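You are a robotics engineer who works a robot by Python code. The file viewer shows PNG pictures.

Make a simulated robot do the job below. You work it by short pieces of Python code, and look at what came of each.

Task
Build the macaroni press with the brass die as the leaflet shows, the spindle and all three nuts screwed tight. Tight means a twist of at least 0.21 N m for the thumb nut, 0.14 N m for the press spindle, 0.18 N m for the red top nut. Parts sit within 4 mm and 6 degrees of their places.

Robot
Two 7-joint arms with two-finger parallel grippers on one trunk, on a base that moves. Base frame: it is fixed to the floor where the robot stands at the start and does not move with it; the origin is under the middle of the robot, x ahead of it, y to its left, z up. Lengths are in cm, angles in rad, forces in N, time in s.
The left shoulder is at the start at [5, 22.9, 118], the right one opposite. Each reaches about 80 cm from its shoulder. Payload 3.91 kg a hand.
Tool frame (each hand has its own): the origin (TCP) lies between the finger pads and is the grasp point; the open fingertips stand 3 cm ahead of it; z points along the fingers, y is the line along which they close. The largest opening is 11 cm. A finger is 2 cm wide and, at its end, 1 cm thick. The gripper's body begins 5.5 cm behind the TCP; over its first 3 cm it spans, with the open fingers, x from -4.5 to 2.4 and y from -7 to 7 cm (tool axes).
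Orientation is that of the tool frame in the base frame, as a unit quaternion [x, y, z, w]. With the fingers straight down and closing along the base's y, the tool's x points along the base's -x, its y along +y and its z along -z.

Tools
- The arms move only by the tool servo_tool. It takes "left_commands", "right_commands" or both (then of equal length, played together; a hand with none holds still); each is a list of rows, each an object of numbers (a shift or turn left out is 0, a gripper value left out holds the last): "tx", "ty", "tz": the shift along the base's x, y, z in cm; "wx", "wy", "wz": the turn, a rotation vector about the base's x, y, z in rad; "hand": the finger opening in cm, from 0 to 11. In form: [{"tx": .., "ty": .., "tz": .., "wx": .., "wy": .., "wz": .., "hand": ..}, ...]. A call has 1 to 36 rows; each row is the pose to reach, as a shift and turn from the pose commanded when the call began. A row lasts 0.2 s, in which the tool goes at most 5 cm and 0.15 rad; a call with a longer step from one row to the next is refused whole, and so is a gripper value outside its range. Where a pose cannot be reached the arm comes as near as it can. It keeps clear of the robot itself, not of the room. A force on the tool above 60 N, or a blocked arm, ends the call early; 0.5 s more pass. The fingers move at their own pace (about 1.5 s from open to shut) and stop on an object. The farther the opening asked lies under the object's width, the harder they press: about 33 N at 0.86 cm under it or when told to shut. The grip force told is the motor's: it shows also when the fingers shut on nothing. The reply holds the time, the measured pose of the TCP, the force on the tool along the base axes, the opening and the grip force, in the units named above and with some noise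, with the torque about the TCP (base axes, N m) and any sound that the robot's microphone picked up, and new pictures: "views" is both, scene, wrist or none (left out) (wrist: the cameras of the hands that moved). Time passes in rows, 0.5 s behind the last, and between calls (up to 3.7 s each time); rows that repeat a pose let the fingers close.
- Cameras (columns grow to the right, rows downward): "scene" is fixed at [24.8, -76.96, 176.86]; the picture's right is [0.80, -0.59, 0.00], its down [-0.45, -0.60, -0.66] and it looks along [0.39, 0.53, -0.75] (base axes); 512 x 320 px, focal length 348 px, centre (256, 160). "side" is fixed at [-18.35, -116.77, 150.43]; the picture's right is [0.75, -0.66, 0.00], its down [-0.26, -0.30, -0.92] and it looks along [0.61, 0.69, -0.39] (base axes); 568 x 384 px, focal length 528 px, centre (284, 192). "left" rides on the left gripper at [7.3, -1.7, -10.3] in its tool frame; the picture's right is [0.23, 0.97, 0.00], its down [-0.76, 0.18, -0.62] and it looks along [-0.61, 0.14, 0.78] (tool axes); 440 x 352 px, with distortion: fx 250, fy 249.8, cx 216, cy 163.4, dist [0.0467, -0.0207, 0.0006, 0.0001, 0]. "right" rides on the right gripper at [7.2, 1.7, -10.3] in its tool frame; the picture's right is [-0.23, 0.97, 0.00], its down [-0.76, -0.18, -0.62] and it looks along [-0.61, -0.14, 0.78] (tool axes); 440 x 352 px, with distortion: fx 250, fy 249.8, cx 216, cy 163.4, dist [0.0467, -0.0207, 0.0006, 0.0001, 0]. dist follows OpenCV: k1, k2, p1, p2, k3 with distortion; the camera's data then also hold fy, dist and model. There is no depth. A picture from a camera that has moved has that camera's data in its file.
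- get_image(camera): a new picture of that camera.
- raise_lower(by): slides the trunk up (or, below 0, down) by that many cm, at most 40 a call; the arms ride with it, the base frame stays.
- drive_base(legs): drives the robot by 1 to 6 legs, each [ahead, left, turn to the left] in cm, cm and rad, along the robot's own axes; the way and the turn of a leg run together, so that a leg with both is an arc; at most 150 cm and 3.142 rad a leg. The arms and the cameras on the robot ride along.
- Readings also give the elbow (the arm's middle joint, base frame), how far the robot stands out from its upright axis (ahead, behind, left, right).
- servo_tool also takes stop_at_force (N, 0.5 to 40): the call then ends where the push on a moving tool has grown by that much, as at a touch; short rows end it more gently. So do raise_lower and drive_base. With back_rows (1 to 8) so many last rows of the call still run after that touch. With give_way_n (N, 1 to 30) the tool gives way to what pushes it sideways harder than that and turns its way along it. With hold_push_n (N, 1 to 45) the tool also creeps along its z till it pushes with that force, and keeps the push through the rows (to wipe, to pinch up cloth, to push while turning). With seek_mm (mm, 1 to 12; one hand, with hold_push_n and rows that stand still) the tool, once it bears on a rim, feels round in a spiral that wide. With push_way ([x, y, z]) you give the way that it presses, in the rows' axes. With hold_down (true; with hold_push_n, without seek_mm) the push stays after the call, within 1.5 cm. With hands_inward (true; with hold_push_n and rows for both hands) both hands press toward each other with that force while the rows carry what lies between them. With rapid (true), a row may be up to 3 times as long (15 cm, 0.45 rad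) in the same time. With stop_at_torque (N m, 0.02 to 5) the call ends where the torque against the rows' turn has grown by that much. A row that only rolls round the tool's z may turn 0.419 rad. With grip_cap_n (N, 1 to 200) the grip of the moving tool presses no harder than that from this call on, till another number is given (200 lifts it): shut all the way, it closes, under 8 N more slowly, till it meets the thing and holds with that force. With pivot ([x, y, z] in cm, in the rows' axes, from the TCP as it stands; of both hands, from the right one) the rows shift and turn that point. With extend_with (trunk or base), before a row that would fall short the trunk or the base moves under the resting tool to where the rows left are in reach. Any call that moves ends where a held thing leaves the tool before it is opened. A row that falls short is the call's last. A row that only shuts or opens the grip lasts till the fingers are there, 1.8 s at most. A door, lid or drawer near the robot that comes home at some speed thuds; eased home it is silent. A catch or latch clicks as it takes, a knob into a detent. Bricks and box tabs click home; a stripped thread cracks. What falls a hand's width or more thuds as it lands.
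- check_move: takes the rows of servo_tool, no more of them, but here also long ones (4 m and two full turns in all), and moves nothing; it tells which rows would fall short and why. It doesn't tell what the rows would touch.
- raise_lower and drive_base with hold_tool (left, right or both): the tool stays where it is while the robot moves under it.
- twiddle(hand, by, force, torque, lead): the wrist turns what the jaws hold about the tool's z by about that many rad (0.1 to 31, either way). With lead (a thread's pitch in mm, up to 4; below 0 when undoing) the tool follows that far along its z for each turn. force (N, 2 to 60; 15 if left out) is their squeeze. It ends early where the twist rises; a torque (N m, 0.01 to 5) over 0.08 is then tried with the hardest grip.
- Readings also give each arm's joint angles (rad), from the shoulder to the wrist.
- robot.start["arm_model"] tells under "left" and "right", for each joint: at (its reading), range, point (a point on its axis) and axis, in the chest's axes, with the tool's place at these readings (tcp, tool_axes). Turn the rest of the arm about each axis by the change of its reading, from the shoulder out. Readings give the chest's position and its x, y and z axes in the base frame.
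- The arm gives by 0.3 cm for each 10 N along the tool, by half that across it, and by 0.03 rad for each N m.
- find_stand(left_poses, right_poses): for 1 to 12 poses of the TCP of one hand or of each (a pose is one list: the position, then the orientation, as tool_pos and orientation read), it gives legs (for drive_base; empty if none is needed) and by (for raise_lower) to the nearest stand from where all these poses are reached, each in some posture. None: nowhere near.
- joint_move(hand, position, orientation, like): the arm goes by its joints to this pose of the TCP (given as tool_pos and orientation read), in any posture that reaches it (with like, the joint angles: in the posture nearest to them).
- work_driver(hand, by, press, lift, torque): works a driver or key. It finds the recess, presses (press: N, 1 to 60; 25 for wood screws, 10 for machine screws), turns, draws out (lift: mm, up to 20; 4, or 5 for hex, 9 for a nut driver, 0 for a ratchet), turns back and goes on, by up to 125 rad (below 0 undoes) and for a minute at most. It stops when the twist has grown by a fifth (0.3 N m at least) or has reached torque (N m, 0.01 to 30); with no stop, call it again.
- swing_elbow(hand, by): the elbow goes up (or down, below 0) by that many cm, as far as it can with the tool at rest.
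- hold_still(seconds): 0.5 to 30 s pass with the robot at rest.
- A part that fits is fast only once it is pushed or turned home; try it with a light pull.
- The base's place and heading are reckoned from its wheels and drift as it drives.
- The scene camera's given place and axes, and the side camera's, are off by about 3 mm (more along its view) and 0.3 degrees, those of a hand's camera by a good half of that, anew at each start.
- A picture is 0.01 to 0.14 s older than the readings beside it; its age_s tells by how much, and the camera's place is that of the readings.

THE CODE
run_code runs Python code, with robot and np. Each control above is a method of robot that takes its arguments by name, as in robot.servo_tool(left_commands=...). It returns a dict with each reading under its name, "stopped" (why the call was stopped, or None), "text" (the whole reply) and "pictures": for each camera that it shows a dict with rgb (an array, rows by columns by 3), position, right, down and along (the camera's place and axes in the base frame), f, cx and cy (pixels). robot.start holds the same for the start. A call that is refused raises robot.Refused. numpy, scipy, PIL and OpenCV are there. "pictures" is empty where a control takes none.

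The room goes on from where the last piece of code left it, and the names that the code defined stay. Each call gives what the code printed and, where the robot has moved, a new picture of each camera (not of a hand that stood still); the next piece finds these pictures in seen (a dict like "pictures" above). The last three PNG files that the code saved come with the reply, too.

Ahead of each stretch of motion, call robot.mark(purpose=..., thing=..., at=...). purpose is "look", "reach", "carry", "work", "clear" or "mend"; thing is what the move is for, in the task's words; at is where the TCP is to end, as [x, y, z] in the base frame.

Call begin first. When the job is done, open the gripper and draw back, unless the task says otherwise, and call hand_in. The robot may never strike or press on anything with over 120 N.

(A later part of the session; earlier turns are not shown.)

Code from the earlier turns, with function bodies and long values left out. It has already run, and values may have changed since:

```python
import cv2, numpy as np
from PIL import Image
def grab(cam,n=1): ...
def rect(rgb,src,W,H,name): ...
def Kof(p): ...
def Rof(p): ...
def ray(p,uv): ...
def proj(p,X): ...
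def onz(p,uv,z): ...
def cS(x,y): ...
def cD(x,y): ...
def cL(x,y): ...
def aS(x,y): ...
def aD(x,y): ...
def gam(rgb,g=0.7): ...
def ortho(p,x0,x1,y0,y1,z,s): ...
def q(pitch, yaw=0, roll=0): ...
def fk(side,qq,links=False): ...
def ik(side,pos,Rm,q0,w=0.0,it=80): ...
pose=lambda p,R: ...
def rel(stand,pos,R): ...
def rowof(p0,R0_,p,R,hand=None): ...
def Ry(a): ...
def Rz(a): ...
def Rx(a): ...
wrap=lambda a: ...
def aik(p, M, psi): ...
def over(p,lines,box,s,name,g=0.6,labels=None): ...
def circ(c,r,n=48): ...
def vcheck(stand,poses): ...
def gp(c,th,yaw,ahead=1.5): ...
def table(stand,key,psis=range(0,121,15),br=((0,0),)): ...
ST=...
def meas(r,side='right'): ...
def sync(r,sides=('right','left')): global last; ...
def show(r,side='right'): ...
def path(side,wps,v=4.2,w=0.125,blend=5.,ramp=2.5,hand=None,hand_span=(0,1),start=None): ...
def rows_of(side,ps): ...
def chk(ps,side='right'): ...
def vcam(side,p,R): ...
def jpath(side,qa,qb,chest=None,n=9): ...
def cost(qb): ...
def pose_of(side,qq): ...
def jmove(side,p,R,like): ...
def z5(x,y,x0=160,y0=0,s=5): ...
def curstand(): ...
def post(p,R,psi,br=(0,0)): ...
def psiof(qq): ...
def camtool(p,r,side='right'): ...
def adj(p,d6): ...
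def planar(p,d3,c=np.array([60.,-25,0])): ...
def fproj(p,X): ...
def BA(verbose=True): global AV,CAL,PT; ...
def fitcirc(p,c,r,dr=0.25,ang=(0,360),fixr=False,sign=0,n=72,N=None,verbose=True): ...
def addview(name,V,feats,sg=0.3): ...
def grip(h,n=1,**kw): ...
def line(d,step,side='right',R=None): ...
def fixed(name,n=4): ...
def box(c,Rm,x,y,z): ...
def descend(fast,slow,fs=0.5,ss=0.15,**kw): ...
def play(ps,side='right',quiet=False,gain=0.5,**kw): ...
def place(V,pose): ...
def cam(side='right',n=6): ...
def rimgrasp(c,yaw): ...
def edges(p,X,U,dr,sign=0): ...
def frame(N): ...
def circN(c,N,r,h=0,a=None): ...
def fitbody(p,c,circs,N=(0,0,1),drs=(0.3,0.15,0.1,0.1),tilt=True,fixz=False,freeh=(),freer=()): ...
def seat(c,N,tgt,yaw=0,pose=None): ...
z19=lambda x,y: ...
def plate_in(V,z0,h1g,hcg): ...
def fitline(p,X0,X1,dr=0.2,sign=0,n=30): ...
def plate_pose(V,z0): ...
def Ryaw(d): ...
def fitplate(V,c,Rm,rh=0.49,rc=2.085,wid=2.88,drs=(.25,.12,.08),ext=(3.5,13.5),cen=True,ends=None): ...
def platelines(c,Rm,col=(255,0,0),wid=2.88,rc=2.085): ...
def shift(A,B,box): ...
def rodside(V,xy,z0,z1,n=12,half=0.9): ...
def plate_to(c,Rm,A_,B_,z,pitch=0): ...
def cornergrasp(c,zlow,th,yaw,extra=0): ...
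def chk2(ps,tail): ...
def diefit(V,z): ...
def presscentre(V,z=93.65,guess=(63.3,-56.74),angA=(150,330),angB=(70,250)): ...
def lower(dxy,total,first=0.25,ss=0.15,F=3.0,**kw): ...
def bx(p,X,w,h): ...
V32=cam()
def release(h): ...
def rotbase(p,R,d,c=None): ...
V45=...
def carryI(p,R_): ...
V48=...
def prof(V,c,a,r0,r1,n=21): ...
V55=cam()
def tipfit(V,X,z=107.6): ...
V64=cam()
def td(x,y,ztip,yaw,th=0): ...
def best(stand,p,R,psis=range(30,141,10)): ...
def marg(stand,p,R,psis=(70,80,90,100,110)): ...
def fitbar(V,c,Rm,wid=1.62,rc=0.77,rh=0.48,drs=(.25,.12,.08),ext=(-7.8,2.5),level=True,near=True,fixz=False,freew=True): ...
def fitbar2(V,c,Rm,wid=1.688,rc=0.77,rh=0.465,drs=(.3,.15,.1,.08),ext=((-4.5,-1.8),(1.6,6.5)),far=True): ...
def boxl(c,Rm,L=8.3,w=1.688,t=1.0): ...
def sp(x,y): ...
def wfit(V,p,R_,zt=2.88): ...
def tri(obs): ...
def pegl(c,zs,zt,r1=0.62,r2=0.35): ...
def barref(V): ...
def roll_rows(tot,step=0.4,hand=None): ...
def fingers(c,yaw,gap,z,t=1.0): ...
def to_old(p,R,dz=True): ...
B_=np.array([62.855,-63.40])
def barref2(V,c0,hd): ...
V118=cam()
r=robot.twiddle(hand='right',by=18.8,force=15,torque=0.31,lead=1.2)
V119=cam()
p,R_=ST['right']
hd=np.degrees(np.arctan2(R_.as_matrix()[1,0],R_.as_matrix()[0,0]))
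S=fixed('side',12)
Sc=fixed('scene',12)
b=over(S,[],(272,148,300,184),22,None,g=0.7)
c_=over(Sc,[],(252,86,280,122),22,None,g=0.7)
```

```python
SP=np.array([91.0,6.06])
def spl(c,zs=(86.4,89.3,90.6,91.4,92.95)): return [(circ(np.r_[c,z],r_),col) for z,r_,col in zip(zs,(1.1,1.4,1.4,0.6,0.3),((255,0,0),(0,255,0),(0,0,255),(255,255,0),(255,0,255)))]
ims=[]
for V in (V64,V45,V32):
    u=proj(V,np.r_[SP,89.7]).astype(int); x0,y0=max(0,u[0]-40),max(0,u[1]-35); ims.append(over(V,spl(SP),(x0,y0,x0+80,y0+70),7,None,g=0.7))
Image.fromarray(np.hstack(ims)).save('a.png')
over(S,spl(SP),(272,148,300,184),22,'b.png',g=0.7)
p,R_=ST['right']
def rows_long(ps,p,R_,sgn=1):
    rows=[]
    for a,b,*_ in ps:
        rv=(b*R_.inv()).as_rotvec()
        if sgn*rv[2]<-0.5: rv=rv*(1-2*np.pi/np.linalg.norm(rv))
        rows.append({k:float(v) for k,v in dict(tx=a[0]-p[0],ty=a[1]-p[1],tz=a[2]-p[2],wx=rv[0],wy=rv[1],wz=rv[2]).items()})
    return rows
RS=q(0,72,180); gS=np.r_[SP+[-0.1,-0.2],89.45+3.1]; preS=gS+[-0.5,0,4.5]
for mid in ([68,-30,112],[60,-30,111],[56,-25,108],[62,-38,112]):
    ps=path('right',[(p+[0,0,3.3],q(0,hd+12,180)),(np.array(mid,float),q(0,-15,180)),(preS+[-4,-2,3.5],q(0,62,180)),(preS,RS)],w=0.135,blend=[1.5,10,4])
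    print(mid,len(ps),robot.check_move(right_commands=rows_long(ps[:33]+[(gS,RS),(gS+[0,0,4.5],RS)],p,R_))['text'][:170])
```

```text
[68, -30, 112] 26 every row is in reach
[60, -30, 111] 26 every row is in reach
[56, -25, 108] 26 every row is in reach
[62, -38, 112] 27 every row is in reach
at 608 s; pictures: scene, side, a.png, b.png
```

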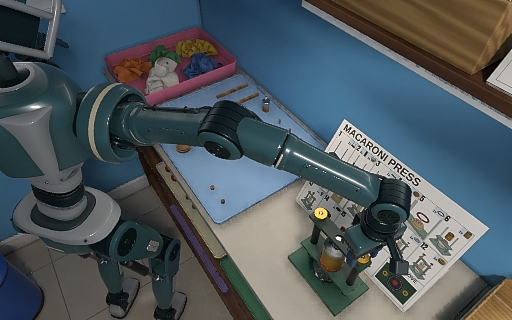

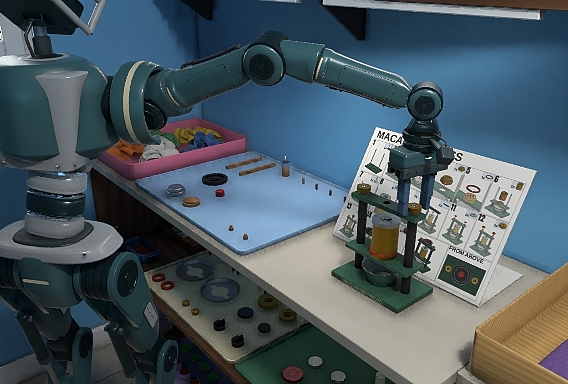

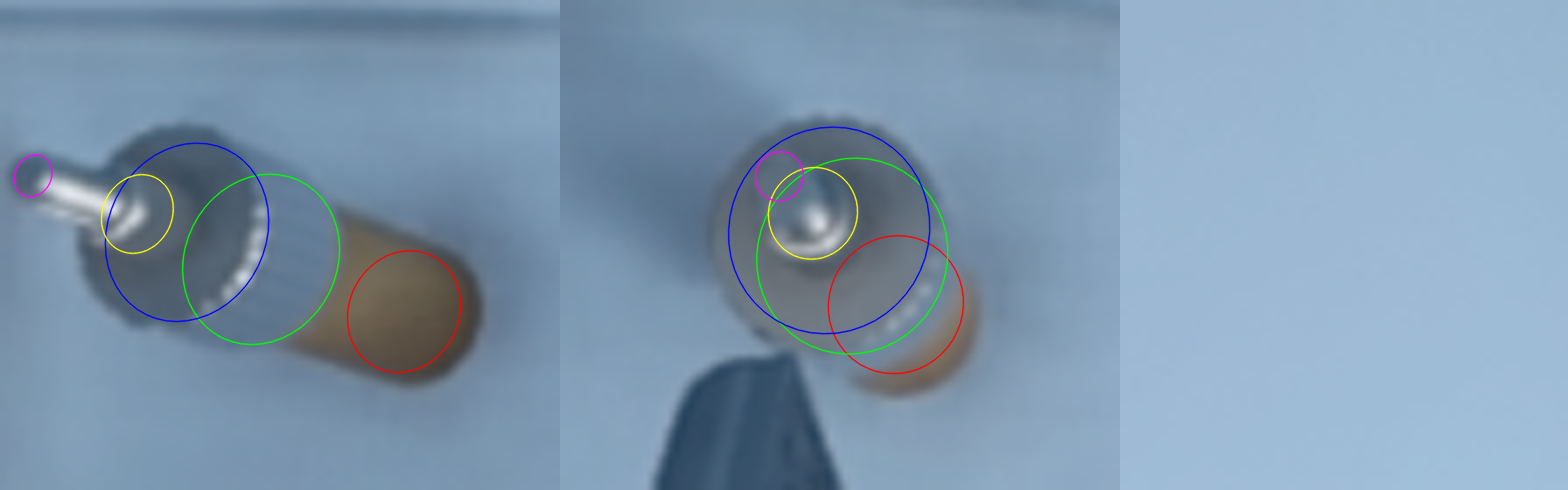

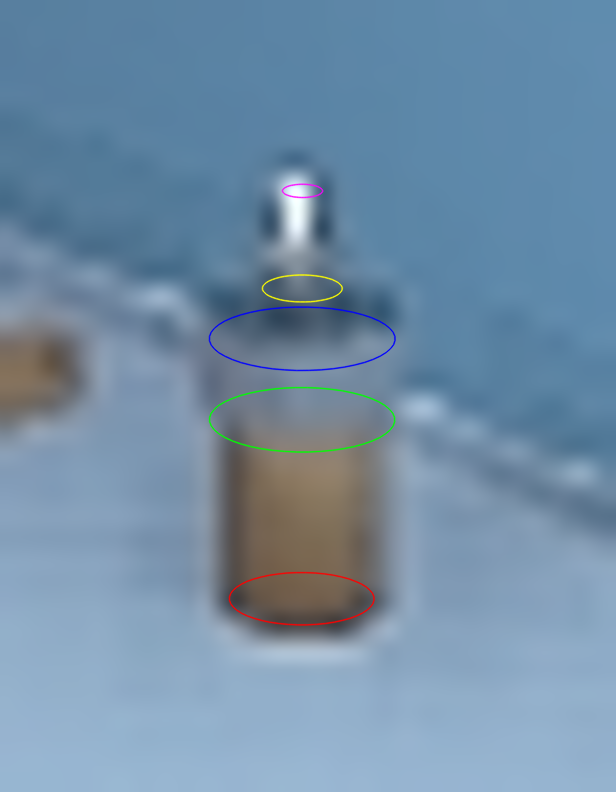

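```python
gS=np.r_[SP+[-0.1,-0.2],92.8]; preS=gS+[-0.4,0,4.2]
ps=path('right',[(p+[0,0,3.3],q(0,hd+12,180)),(np.array([68,-30,112.]),q(0,-15,180)),(preS+[-4,-2,3.5],q(0,62,180)),(preS,RS)],w=0.135,blend=[1.5,10,4])
t=chk2(ps,[(gS,RS),(gS+[0,0,4.5],RS)]); print(t); assert 'every' in t
robot.mark(purpose='reach',thing='press spindle',at=[float(a) for a in gS])
r=play(ps); V120=cam(); p,R_=ST['right']
cs_,rs_=fitcirc(V120,np.r_[gS[:2],90.95],1.57,dr=0.4,ang=[(170,335)])
def spl(c,zs=(86.4,89.55,90.95,91.7,93.2)): return [(circ(np.r_[c[:2],z],r_),col) for z,r_,col in zip(zs,(1.3,1.57,1.57,0.6,0.3),((255,0,0),(0,255,0),(0,0,255),(255,255,0),(255,0,255)))]
Image.fromarray(np.hstack([over(V120,spl(cs_),(175,55,265,165),8,None,g=0.7),over(V120,[],(175,55,265,165),8,None,g=0.7)])).save('a.png')
```

```text
every row is in reach
   err [0.   0.1  0.01] [-0.003 -0.002  0.003]
t=615.2 stop=None pos=[90.5   5.96 97.01] z=[ 0.002 -0.003 -1.   ] F=[0.2, 0.7, 0.0] T=[0.01, -0.02, 0.0] gap=4.53 grip=0.0
   q=[1.316, 0.665, -1.206, 0.728, -1.859, 1.553, -0.585] elbow=[65.61, -11.32, 117.27]
    {"right joints allow a turn about the tool's z of": [3.665, -2.443], 'stops so far': 1}
   circle [90.799  5.735 90.95 ] r 1.537 res 0.011 n 33
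at 615 s; pictures: scene, right, side, a.png
```

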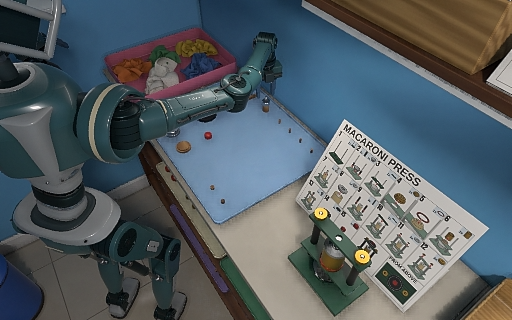

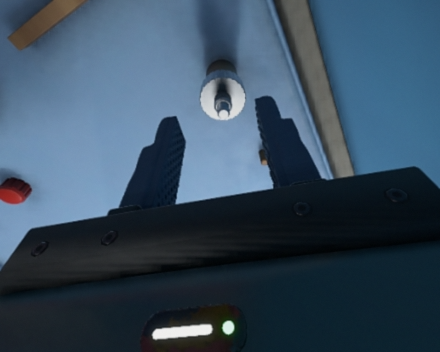

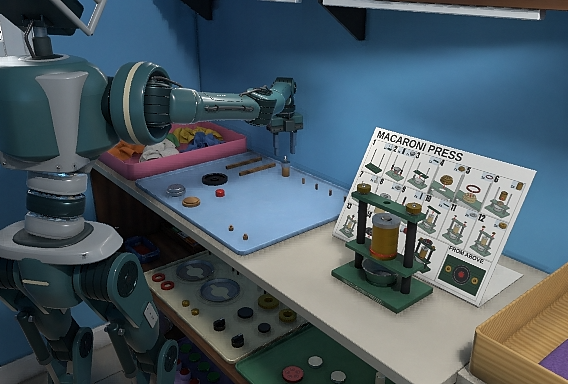

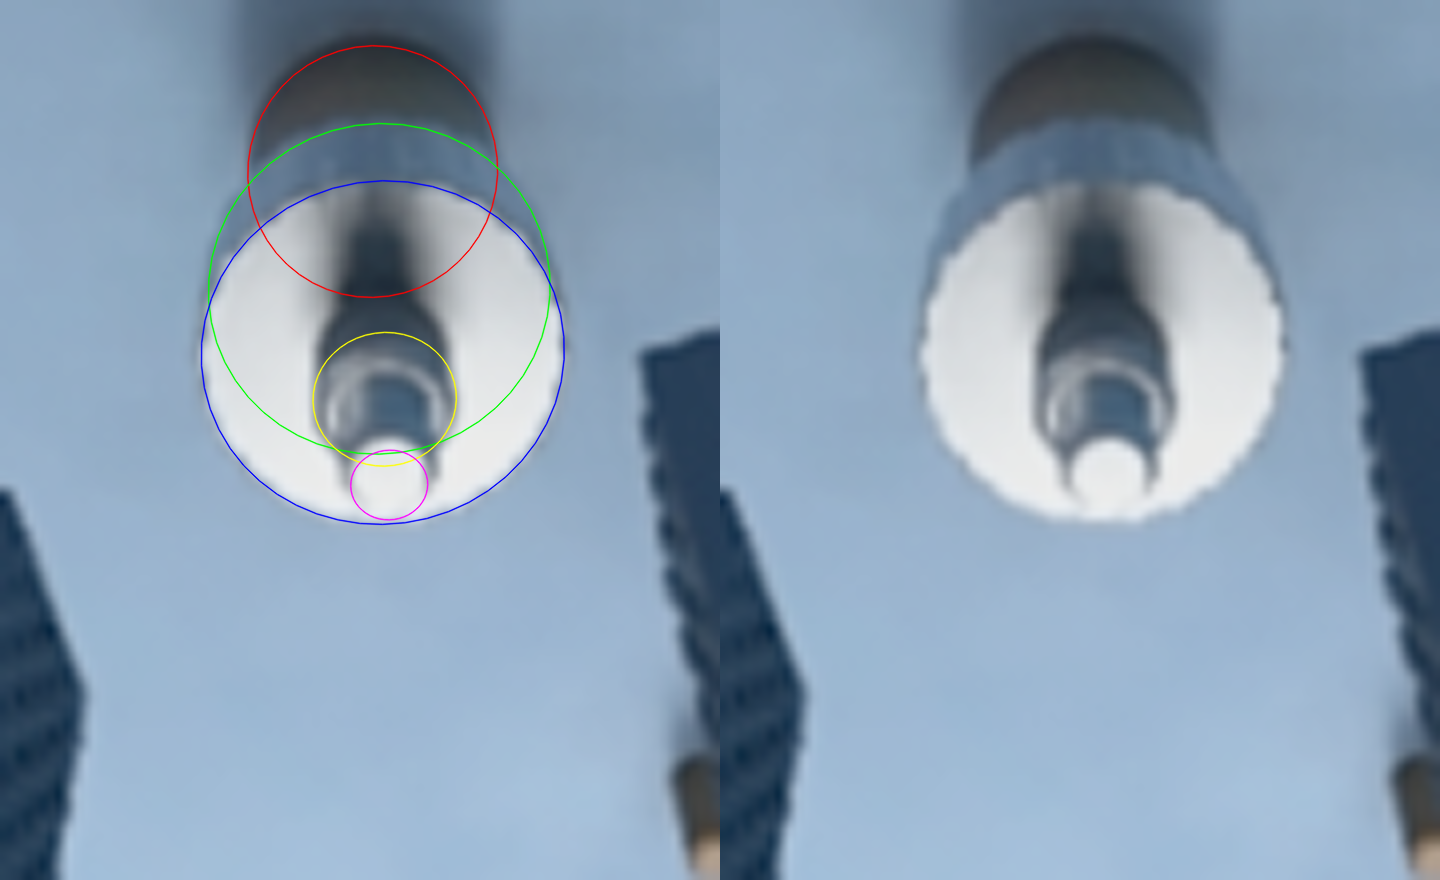

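```python
g2=np.r_[90.81,5.77,92.85]
r=play(path('right',[(g2+[0,0,2.2],RS),(g2+[0,0,0.8],RS)],v=1.6,blend=1,hand=4.2))
V121=cam(); p,R_=ST['right']; cn,rn=fitcirc(V121,[90.81,5.76,90.95],1.55,dr=0.25,ang=[(190,315)],fixr=True); print(R_.inv().apply(cn-p))
g2[:2]=cn[:2]
r=play([(p+(g2-p)*k,RS,None) for k in (0.35,0.7,1)],stop_at_force=4)
r=grip(2.3); V122=cam(); p,R_=ST['right']
cn,rn=fitcirc(V122,np.r_[p[:2],90.95],1.55,dr=0.25,ang=[(205,300)],fixr=True); cT=R_.inv().apply(cn-p); print(cT)
over(V122,spl(cn),(175,70,265,175),8,'a.png',g=0.7);
```

```text
err [ 0.27 -0.13 -0.13] [-0.004 -0.005  0.005]
t=616.4 stop=None pos=[91.08  5.64 93.52] z=[ 0.005 -0.004 -1.   ] F=[-0.3, 0.3, 0.4] T=[0.0, 0.01, -0.01] gap=4.23 grip=0.0
   q=[1.274, 0.623, -1.213, 0.63, -1.861, 1.482, -0.635] elbow=[65.33, -10.12, 115.57]
    {"right joints allow a turn about the tool's z of": [3.665, -2.269], 'stops so far': 1}
   circle [90.843  5.743 90.95 ] r 1.55 res 0.018 n 25
[ 0.007 -0.117  2.635]
   err [ 0.017 -0.173  0.   ] [ 0.003  0.002 -0.004]
t=617.3 stop=None pos=[90.86  5.57 92.85] z=[-0.002  0.003 -1.   ] F=[-0.2, -0.2, 0.0] T=[-0.01, 0.01, 0.0] gap=4.23 grip=0.0
   q=[1.264, 0.62, -1.211, 0.62, -1.854, 1.471, -0.634] elbow=[65.35, -10.1, 115.35]
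    {"right joints allow a turn about the tool's z of": [3.665, -2.269], 'stops so far': 1}
t=618.5 stop=None pos=[90.85  5.58 92.85] z=[-0.002  0.003 -1.   ] F=[-0.2, -0.7, 0.3] T=[0.02, 0.02, -0.03] gap=3.08 grip=33.1
   q=[1.264, 0.62, -1.211, 0.62, -1.854, 1.471, -0.634] elbow=[65.35, -10.1, 115.35]
    {"right joints allow a turn about the tool's z of": [3.665, -2.269], 'stops so far': 1}
   circle [90.845  5.772 90.95 ] r 1.55 res 0.027 n 19
[ 0.106 -0.039  1.9  ]
at 619 s; pictures: scene, right, side, a.png
```

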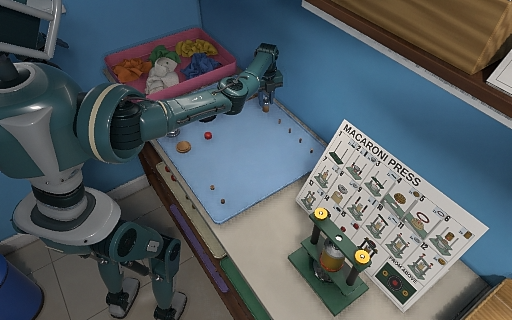

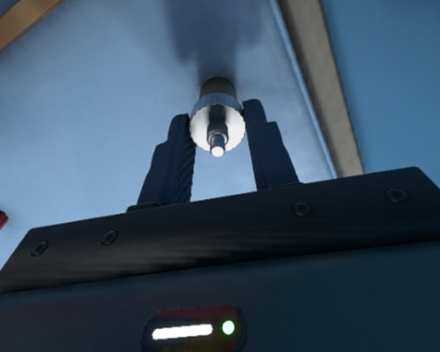

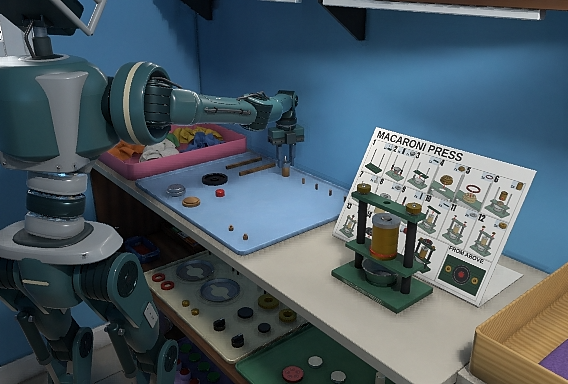

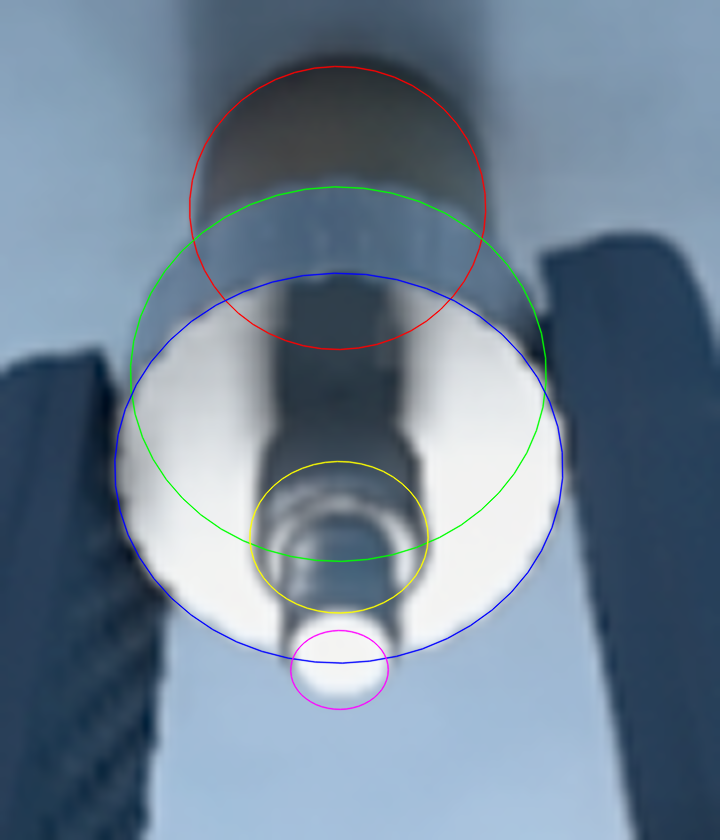

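```python
cT=np.array([0.1,-0.02,1.9]); eT=cT+[0,0,4.55]; RP=q(0,55,180)
CEN=np.array([63.08,-56.8]); hov=np.r_[CEN,105.68+0.5]-RP.apply(eT); look=hov+[-3.8,0.5,0.6]
ps=[(p+[0,0,z],R_,None) for z in (0.25,0.8,1.6,2.6)]+path('right',[(p+[0,0,7],R_),(np.array([68,-26,113.]),q(0,62,180)),(look+[-0.3,8,1],RP),(look,RP)],v=3.3,w=0.08,blend=[2.5,12,4],ramp=2.5,start=(p+[0,0,2.6],R_))
t=chk2(ps,[(hov,RP),(hov-[0,0,3.5],RP)]); print(len(ps),t); assert 'every' in t
robot.mark(purpose='carry',thing='press spindle into the top bar',at=[float(a) for a in hov-[0,0,2]])
r=play(ps); V123=cam(); p,R_=ST['right']; c=p+R_.apply(cT)
h1=barref2(V123,CEN,55); print(h1)
def spl2(c): return [(circ(c+[0,0,z],r_),col) for z,r_,col in ((-4.55,0.6,(255,0,0)),(-1.45,1.57,(0,255,0)),(0,1.57,(0,0,255)),(2.05,0.3,(255,0,255)))]
over(V123,spl2(c)+[(circ(h1,0.77),(255,255,0))],(170,30,310,175),6,'a.png',g=0.8)
S=fixed('side',10); over(S,spl2(c),(350,160,430,215),14,'b.png',g=0.7); over(S,[],(350,160,430,215),14,'c.png',g=0.7);
```

```text
30 every row is in reach
   err [ 0.011 -0.097  0.02 ] [0.006 0.001 0.003]
t=625.0 stop=None pos=[ 59.25 -56.49 113.25] z=[-0.001  0.006 -1.   ] F=[-0.5, 0.3, -0.9] T=[0.01, -0.01, -0.01] gap=3.08 grip=32.9
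   q=[1.368, 2.374, -1.318, 1.285, -1.456, 1.719, -1.375] elbow=[32.77, -42.95, 127.6]
    {"right joints allow a turn about the tool's z of": [5.585, -1.571], 'stops so far': 1}
[ 63.01  -56.691 105.68 ]
at 625 s; pictures: scene, right, side, a.png, b.png, c.png
```

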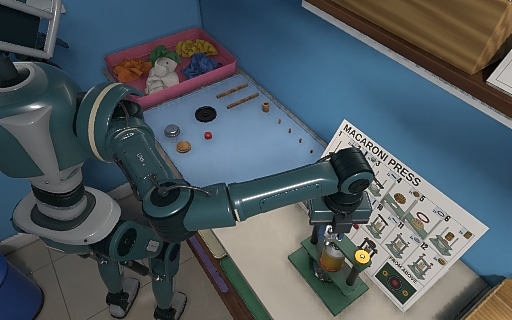

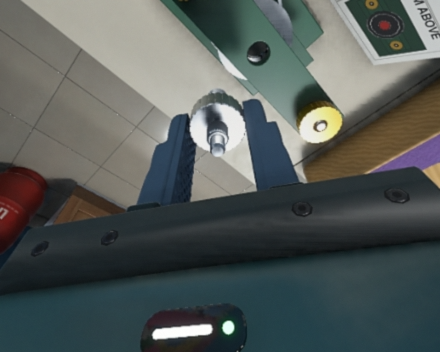

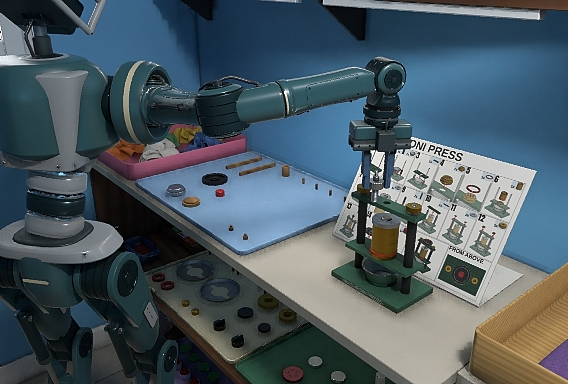

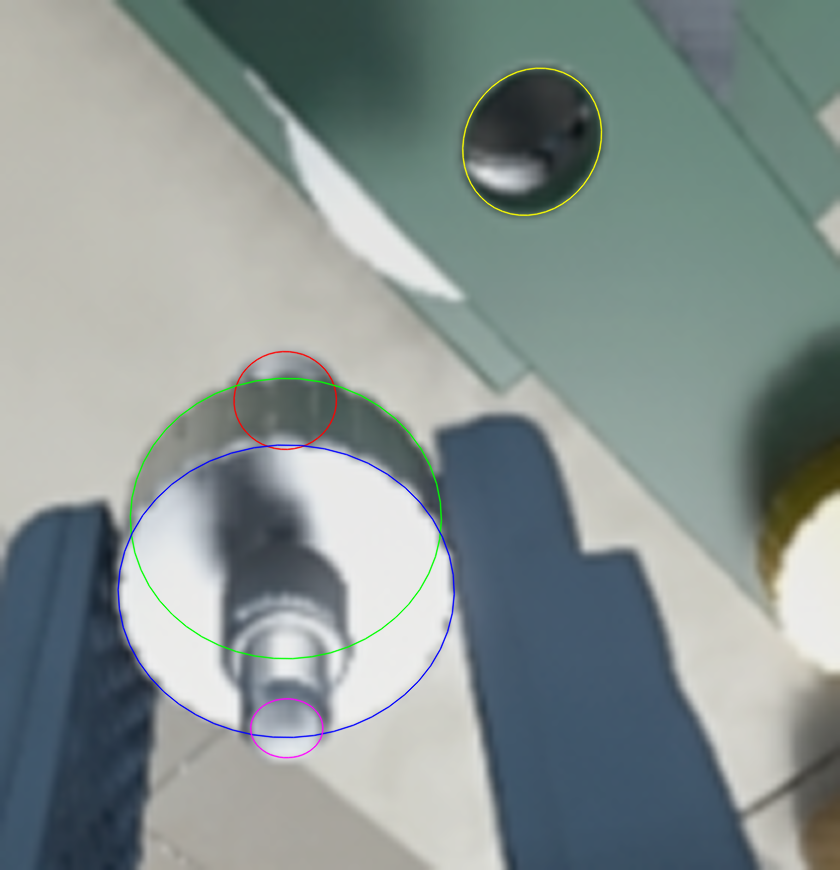

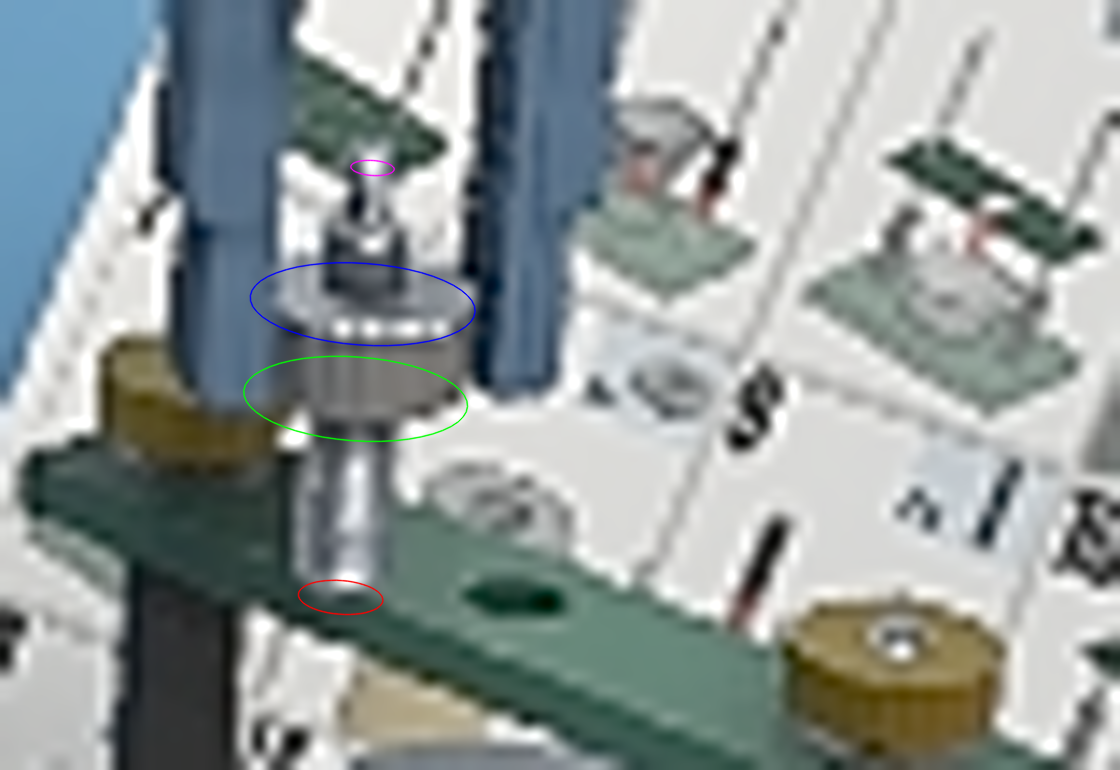

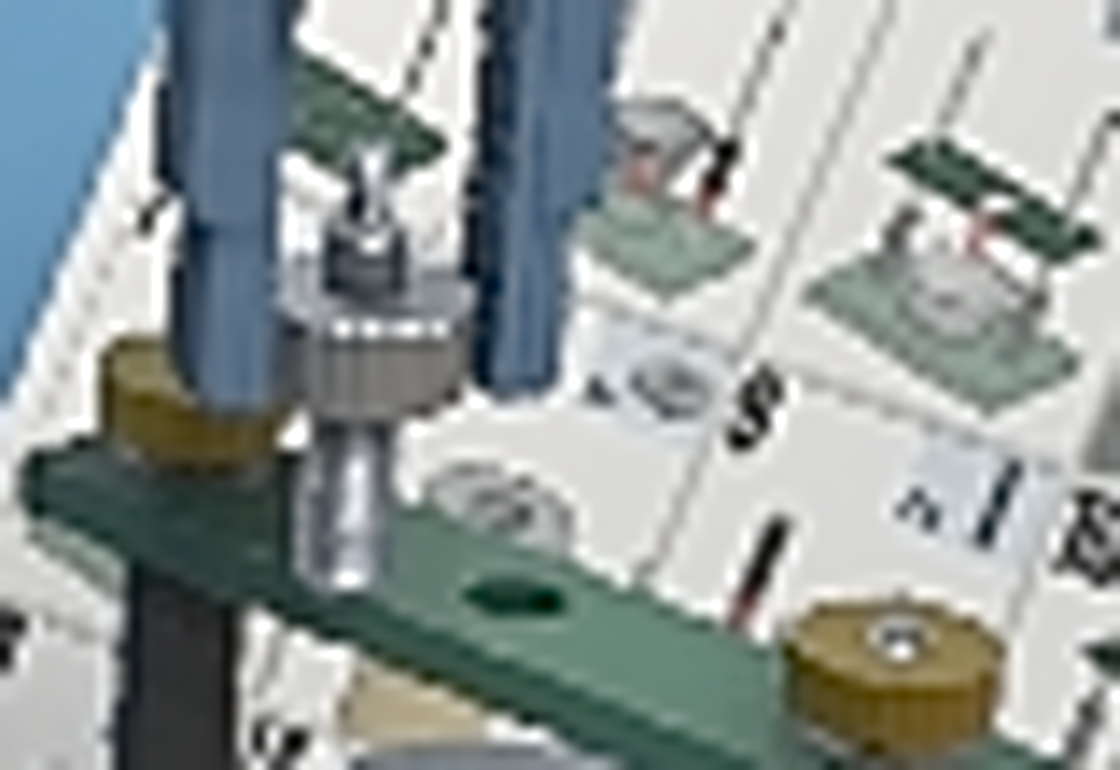

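```python
h1,rh=fitcirc(V123,h1,0.77,dr=0.14,sign=1,ang=[(-130,110)]); e0=p+R_.apply(eT); print(e0)
hov=p+np.r_[h1[:2]-e0[:2],106.1-e0[2]]
r=play(path('right',[(hov+[-0.8,0.1,0.35],R_),(hov,R_)],v=1.5,blend=1)); V124=cam(); p,R_=ST['right']; c=p+R_.apply(cT); print(p+R_.apply(eT))
cB,_=tipfit(V124,B_,107.5); cB0,_=tipfit(V123,B_,107.5); print(cB,cB0)
a=over(V124,[(circ(c+[0,0,-4.45],0.66),(255,0,0)),(circ(h1,0.77),(255,255,0))],(195,70,245,115),12,None,g=0.8); b=over(V124,[],(195,70,245,115),12,None,g=0.8); Image.fromarray(np.hstack([a,b])).save('a.png')
S=fixed('side',10); over(S,[],(365,175,410,215),18,'c.png',g=0.7);
```

```text
circle [ 63.024 -56.692 105.68 ] r 0.766 res 0.005 n 48
[ 59.282 -56.328 106.79 ]
   err [-0.107  0.026 -0.05 ] [-0.001 -0.004 -0.003]
t=626.5 stop=None pos=[ 62.88 -56.78 112.5 ] z=[ 0.004  0.002 -1.   ] F=[-0.3, -0.4, -1.3] T=[-0.05, 0.03, 0.01] gap=3.08 grip=32.7
   q=[1.342, 2.258, -1.319, 1.168, -1.461, 1.691, -1.377] elbow=[36.41, -42.94, 127.47]
    {"right joints allow a turn about the tool's z of": [4.363, -1.571], 'stops so far': 1}
[ 62.984 -56.683 106.075]
[ 63.026 -63.512 107.5  ] [ 62.842 -63.288 107.5  ]
at 626 s; pictures: scene, right, side, a.png, c.png
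```

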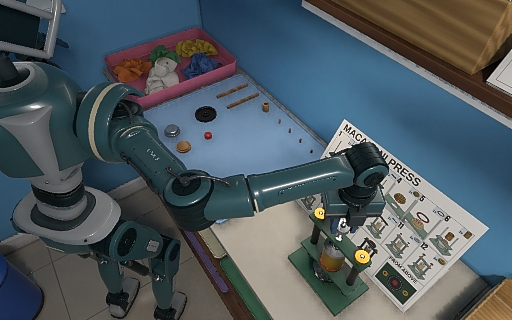

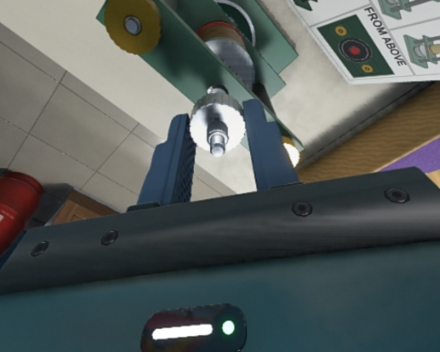

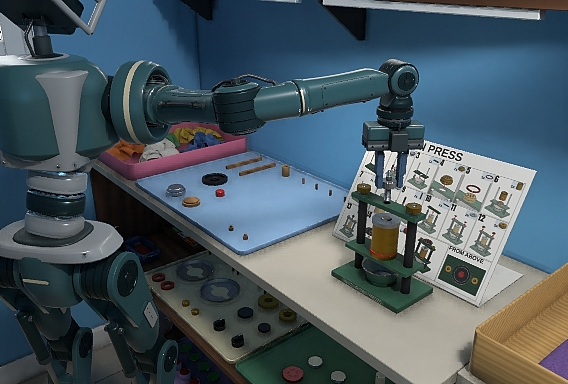

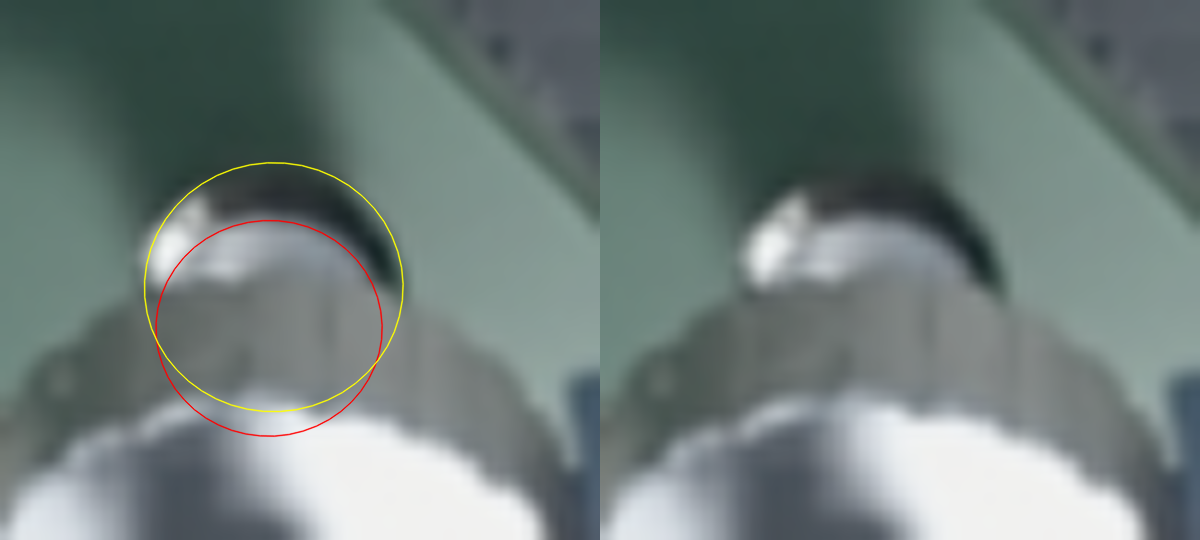

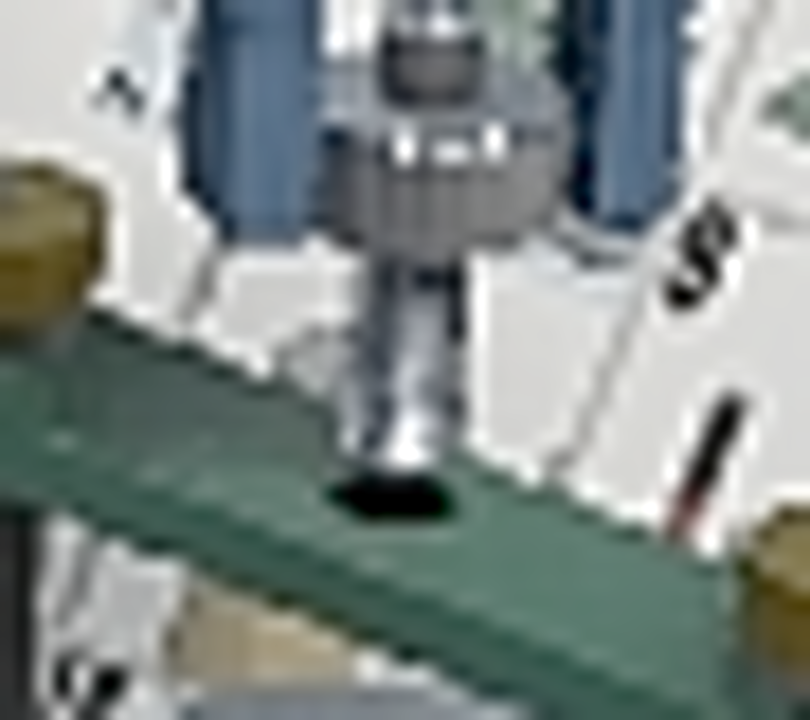

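```python
p,R_=ST['right']
zs=[0.15,0.3,0.45,0.6,0.8,1.0,1.2,1.45,1.7,1.95,2.2,2.4,2.6,2.8,3.0,3.2,3.4,3.6]
r=play([(p+[0,-0.03,-z],R_,None) for z in zs],stop_at_force=4.5,gain=0)
V125=cam(); p,R_=ST['right']; c=p+R_.apply(cT); print('head top',c,'end',c[2]-4.45)
over(V125,spl2(c),(180,75,260,170),8,'a.png',g=0.9)
S=fixed('side',10); over(S,[],(360,180,415,228),16,'c.png',g=0.7);
```

```text
t=629.0 stop=stopped in row 10 (right hand): the force on the tool changed by as much as was asked; the commanded pose now lies on the row's line, as far along as the tool got pos=[ 63.01 -56.89 111.04] z=[ 0.004  0.002 -1.   ] F=[1.9, -2.5, -1.7] T=[-0.02, 0.03, -0.01] gap=3.08 grip=32.3
   q=[1.367, 2.264, -1.37, 1.183, -1.461, 1.655, -1.374] elbow=[36.38, -43.09, 126.87]
    {"right joints allow a turn about the tool's z of": [4.363, -1.571], 'stops so far': 1, 'stopped in row 10 (right hand)': "the force on the tool changed by as much as was asked; the commanded pose now lies on the row's line, as far along as the tool got"}
head top [ 63.058 -56.793 109.14 ] end 104.69033335534888
at 629 s; pictures: scene, right, side, a.png, c.png
```

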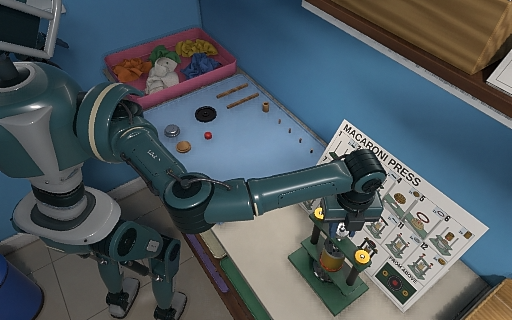

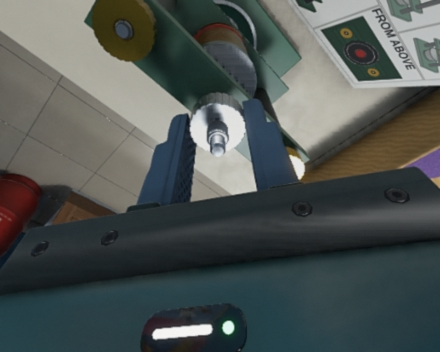

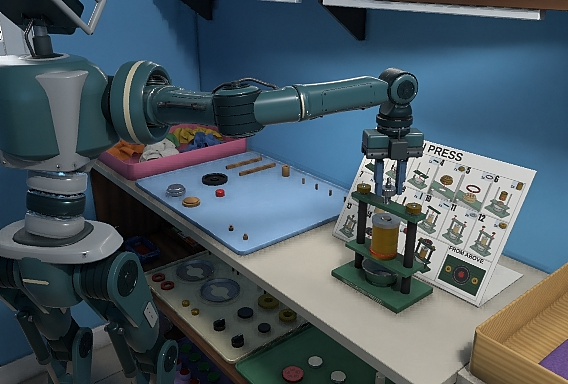

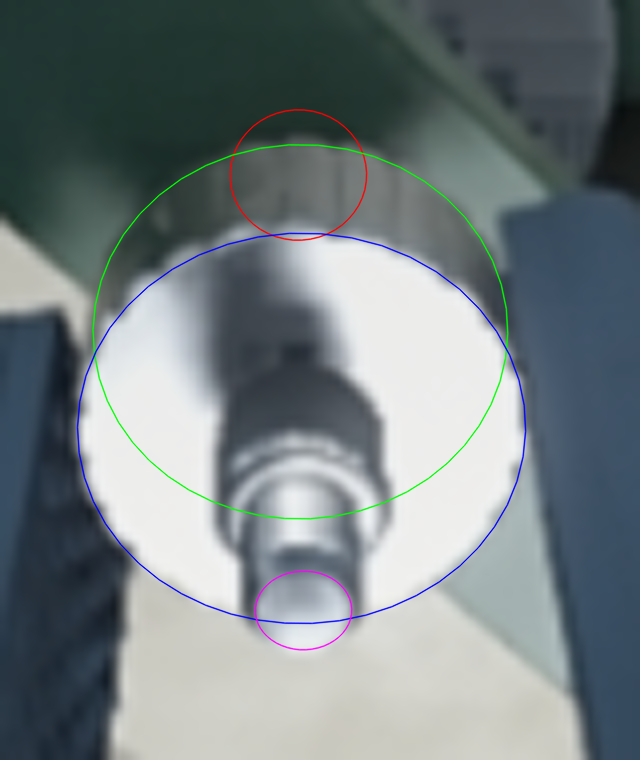

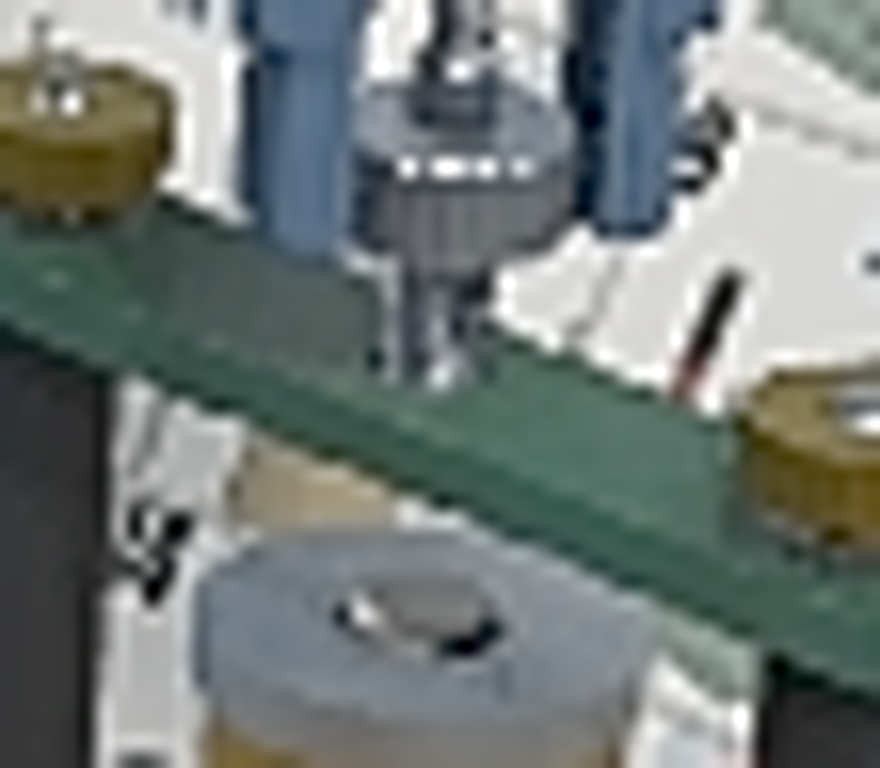

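```python
p,R_=ST['right']; d=R_.apply([0.09,-0.02,0])
robot.mark(purpose='work',thing='press spindle',at=[float(a) for a in p+d-[0,0,2]])
r=play([(p,R_,3.9),(p+d,q(0,55,180),3.9)],gain=1)
V126=cam(); p,R_=ST['right']
def spfit(V,c0):
    p,R_=ST['right']; hd=np.degrees(np.arctan2(R_.as_matrix()[1,0],R_.as_matrix()[0,0]))
    cn,_=fitcirc(V,c0,1.57,dr=0.25,ang=[(hd+15,hd+150),(hd-150,hd-15)],fixr=True); print('   in tool',R_.inv().apply(cn-p)); return cn
cn=spfit(V126,c); over(V126,spl2(cn),(180,75,260,170),8,'a.png',g=0.9)
S0=fixed('side',10); over(S0,[],(360,180,415,228),16,'c.png',g=0.7);
```

```text
err [-0.135  0.145  0.03 ] [ 0.002 -0.004 -0.001]
t=629.9 stop=None pos=[ 62.91 -56.66 111.07] z=[ 0.004  0.002 -1.   ] F=[0.2, -0.2, -0.3] T=[-0.04, 0.01, 0.01] gap=3.88 grip=0.1
   q=[1.365, 2.265, -1.368, 1.189, -1.461, 1.656, -1.37] elbow=[36.06, -43.11, 127.18]
    {"right joints allow a turn about the tool's z of": [4.363, -1.571], 'stops so far': 1}
   circle [ 63.028 -56.67  109.14 ] r 1.57 res 0.034 n 54
   in tool [0.053 0.099 1.93 ]
at 630 s; pictures: scene, right, side, a.png, c.png
```

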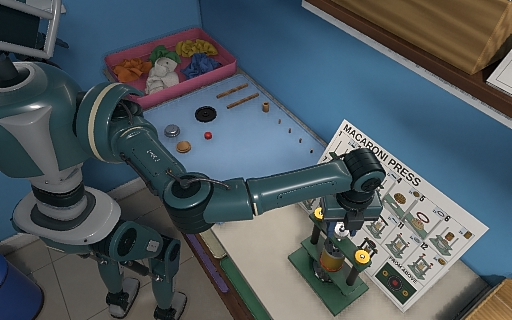

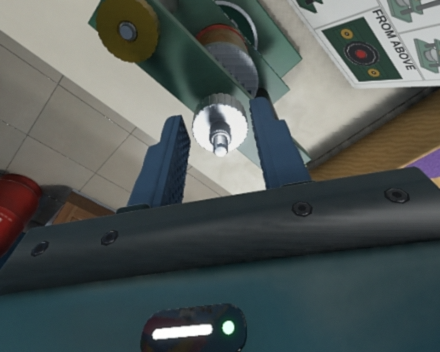

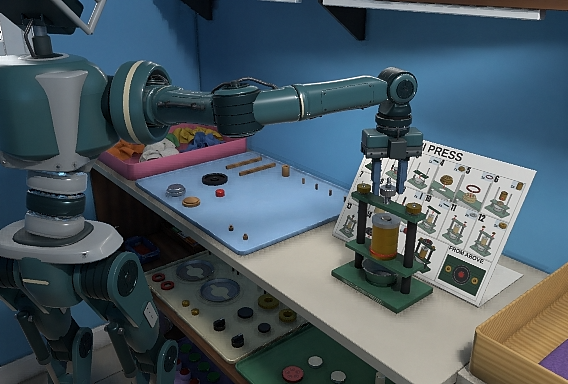

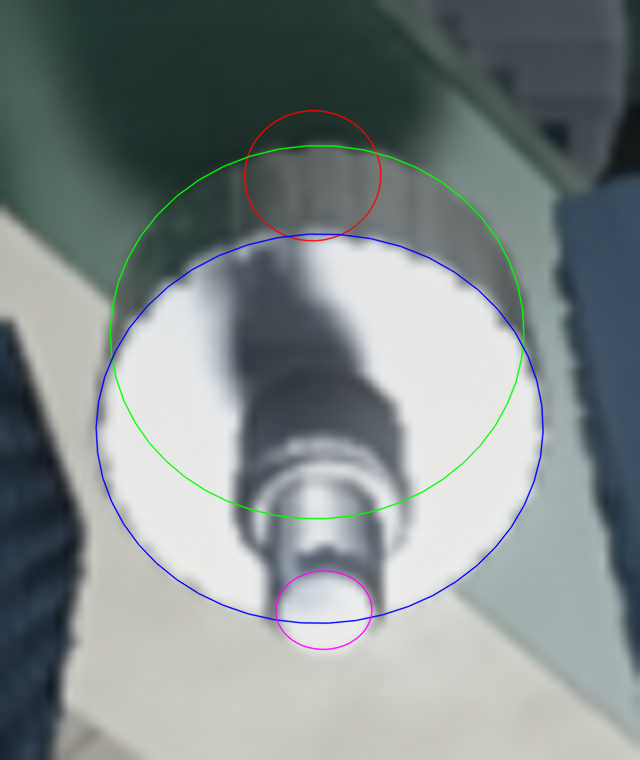

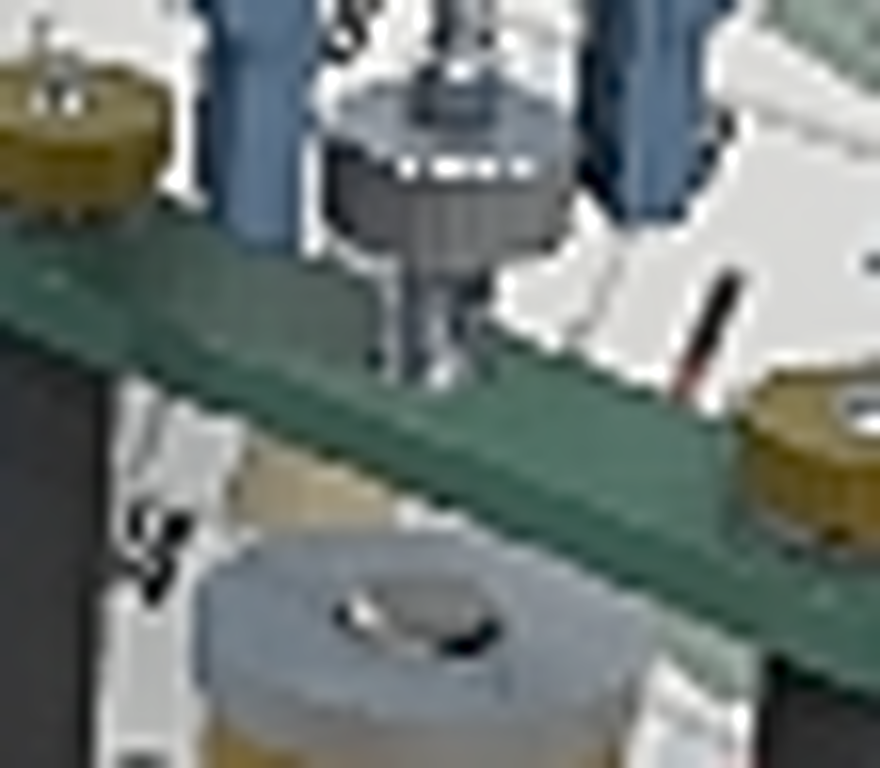

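```python
r=play([(p+[0.1,-0.02,0],q(0,55,180),None)],gain=1)
r=robot.twiddle(hand='right',by=12.6,force=15,torque=0.22,lead=2.5); sync(r,('right',)); show(r)
V127=cam(); p,R_=ST['right']; cn=spfit(V127,np.r_[p[:2],108.64]); over(V127,spl2(cn),(180,75,260,170),8,'a.png',g=0.9)
S1=fixed('side',10); Image.fromarray(np.hstack([over(S0,[],(365,180,410,228),14,None,g=0.7),over(S1,[],(365,180,410,228),14,None,g=0.7)])).save('c.png')
```

```text
err [ 0.16  0.04 -0.22] [0.003 0.008 0.   ]
t=630.4 stop=None pos=[ 63.17 -56.64 110.85] z=[-0.008  0.003 -1.   ] F=[-0.2, -0.3, 0.7] T=[-0.03, 0.02, 0.01] gap=3.88 grip=0.1
   q=[1.358, 2.253, -1.37, 1.178, -1.463, 1.662, -1.368] elbow=[36.5, -43.22, 127.01]
    {"right joints allow a turn about the tool's z of": [4.363, -1.571], 'stops so far': 1}
t=670.7 stop=None pos=[ 62.96 -56.73 110.07] z=[-0.008  0.003 -1.   ] F=[-0.2, 0.6, 0.2] T=[-0.01, -0.03, 0.01] gap=4.81 grip=0.1
   q=[0.417, 2.292, -1.628, 1.182, -0.421, 1.14, 1.445] elbow=[43.76, -36.39, 140.21]
    {'stops so far': 1, 'fingers rolled': 12.601, 'strokes': 5}
   circle [ 62.776 -57.001 108.64 ] r 1.57 res 0.06 n 54
   in tool [ 0.323 -0.028  1.431]
at 671 s; pictures: scene, right, side, a.png, c.png
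```

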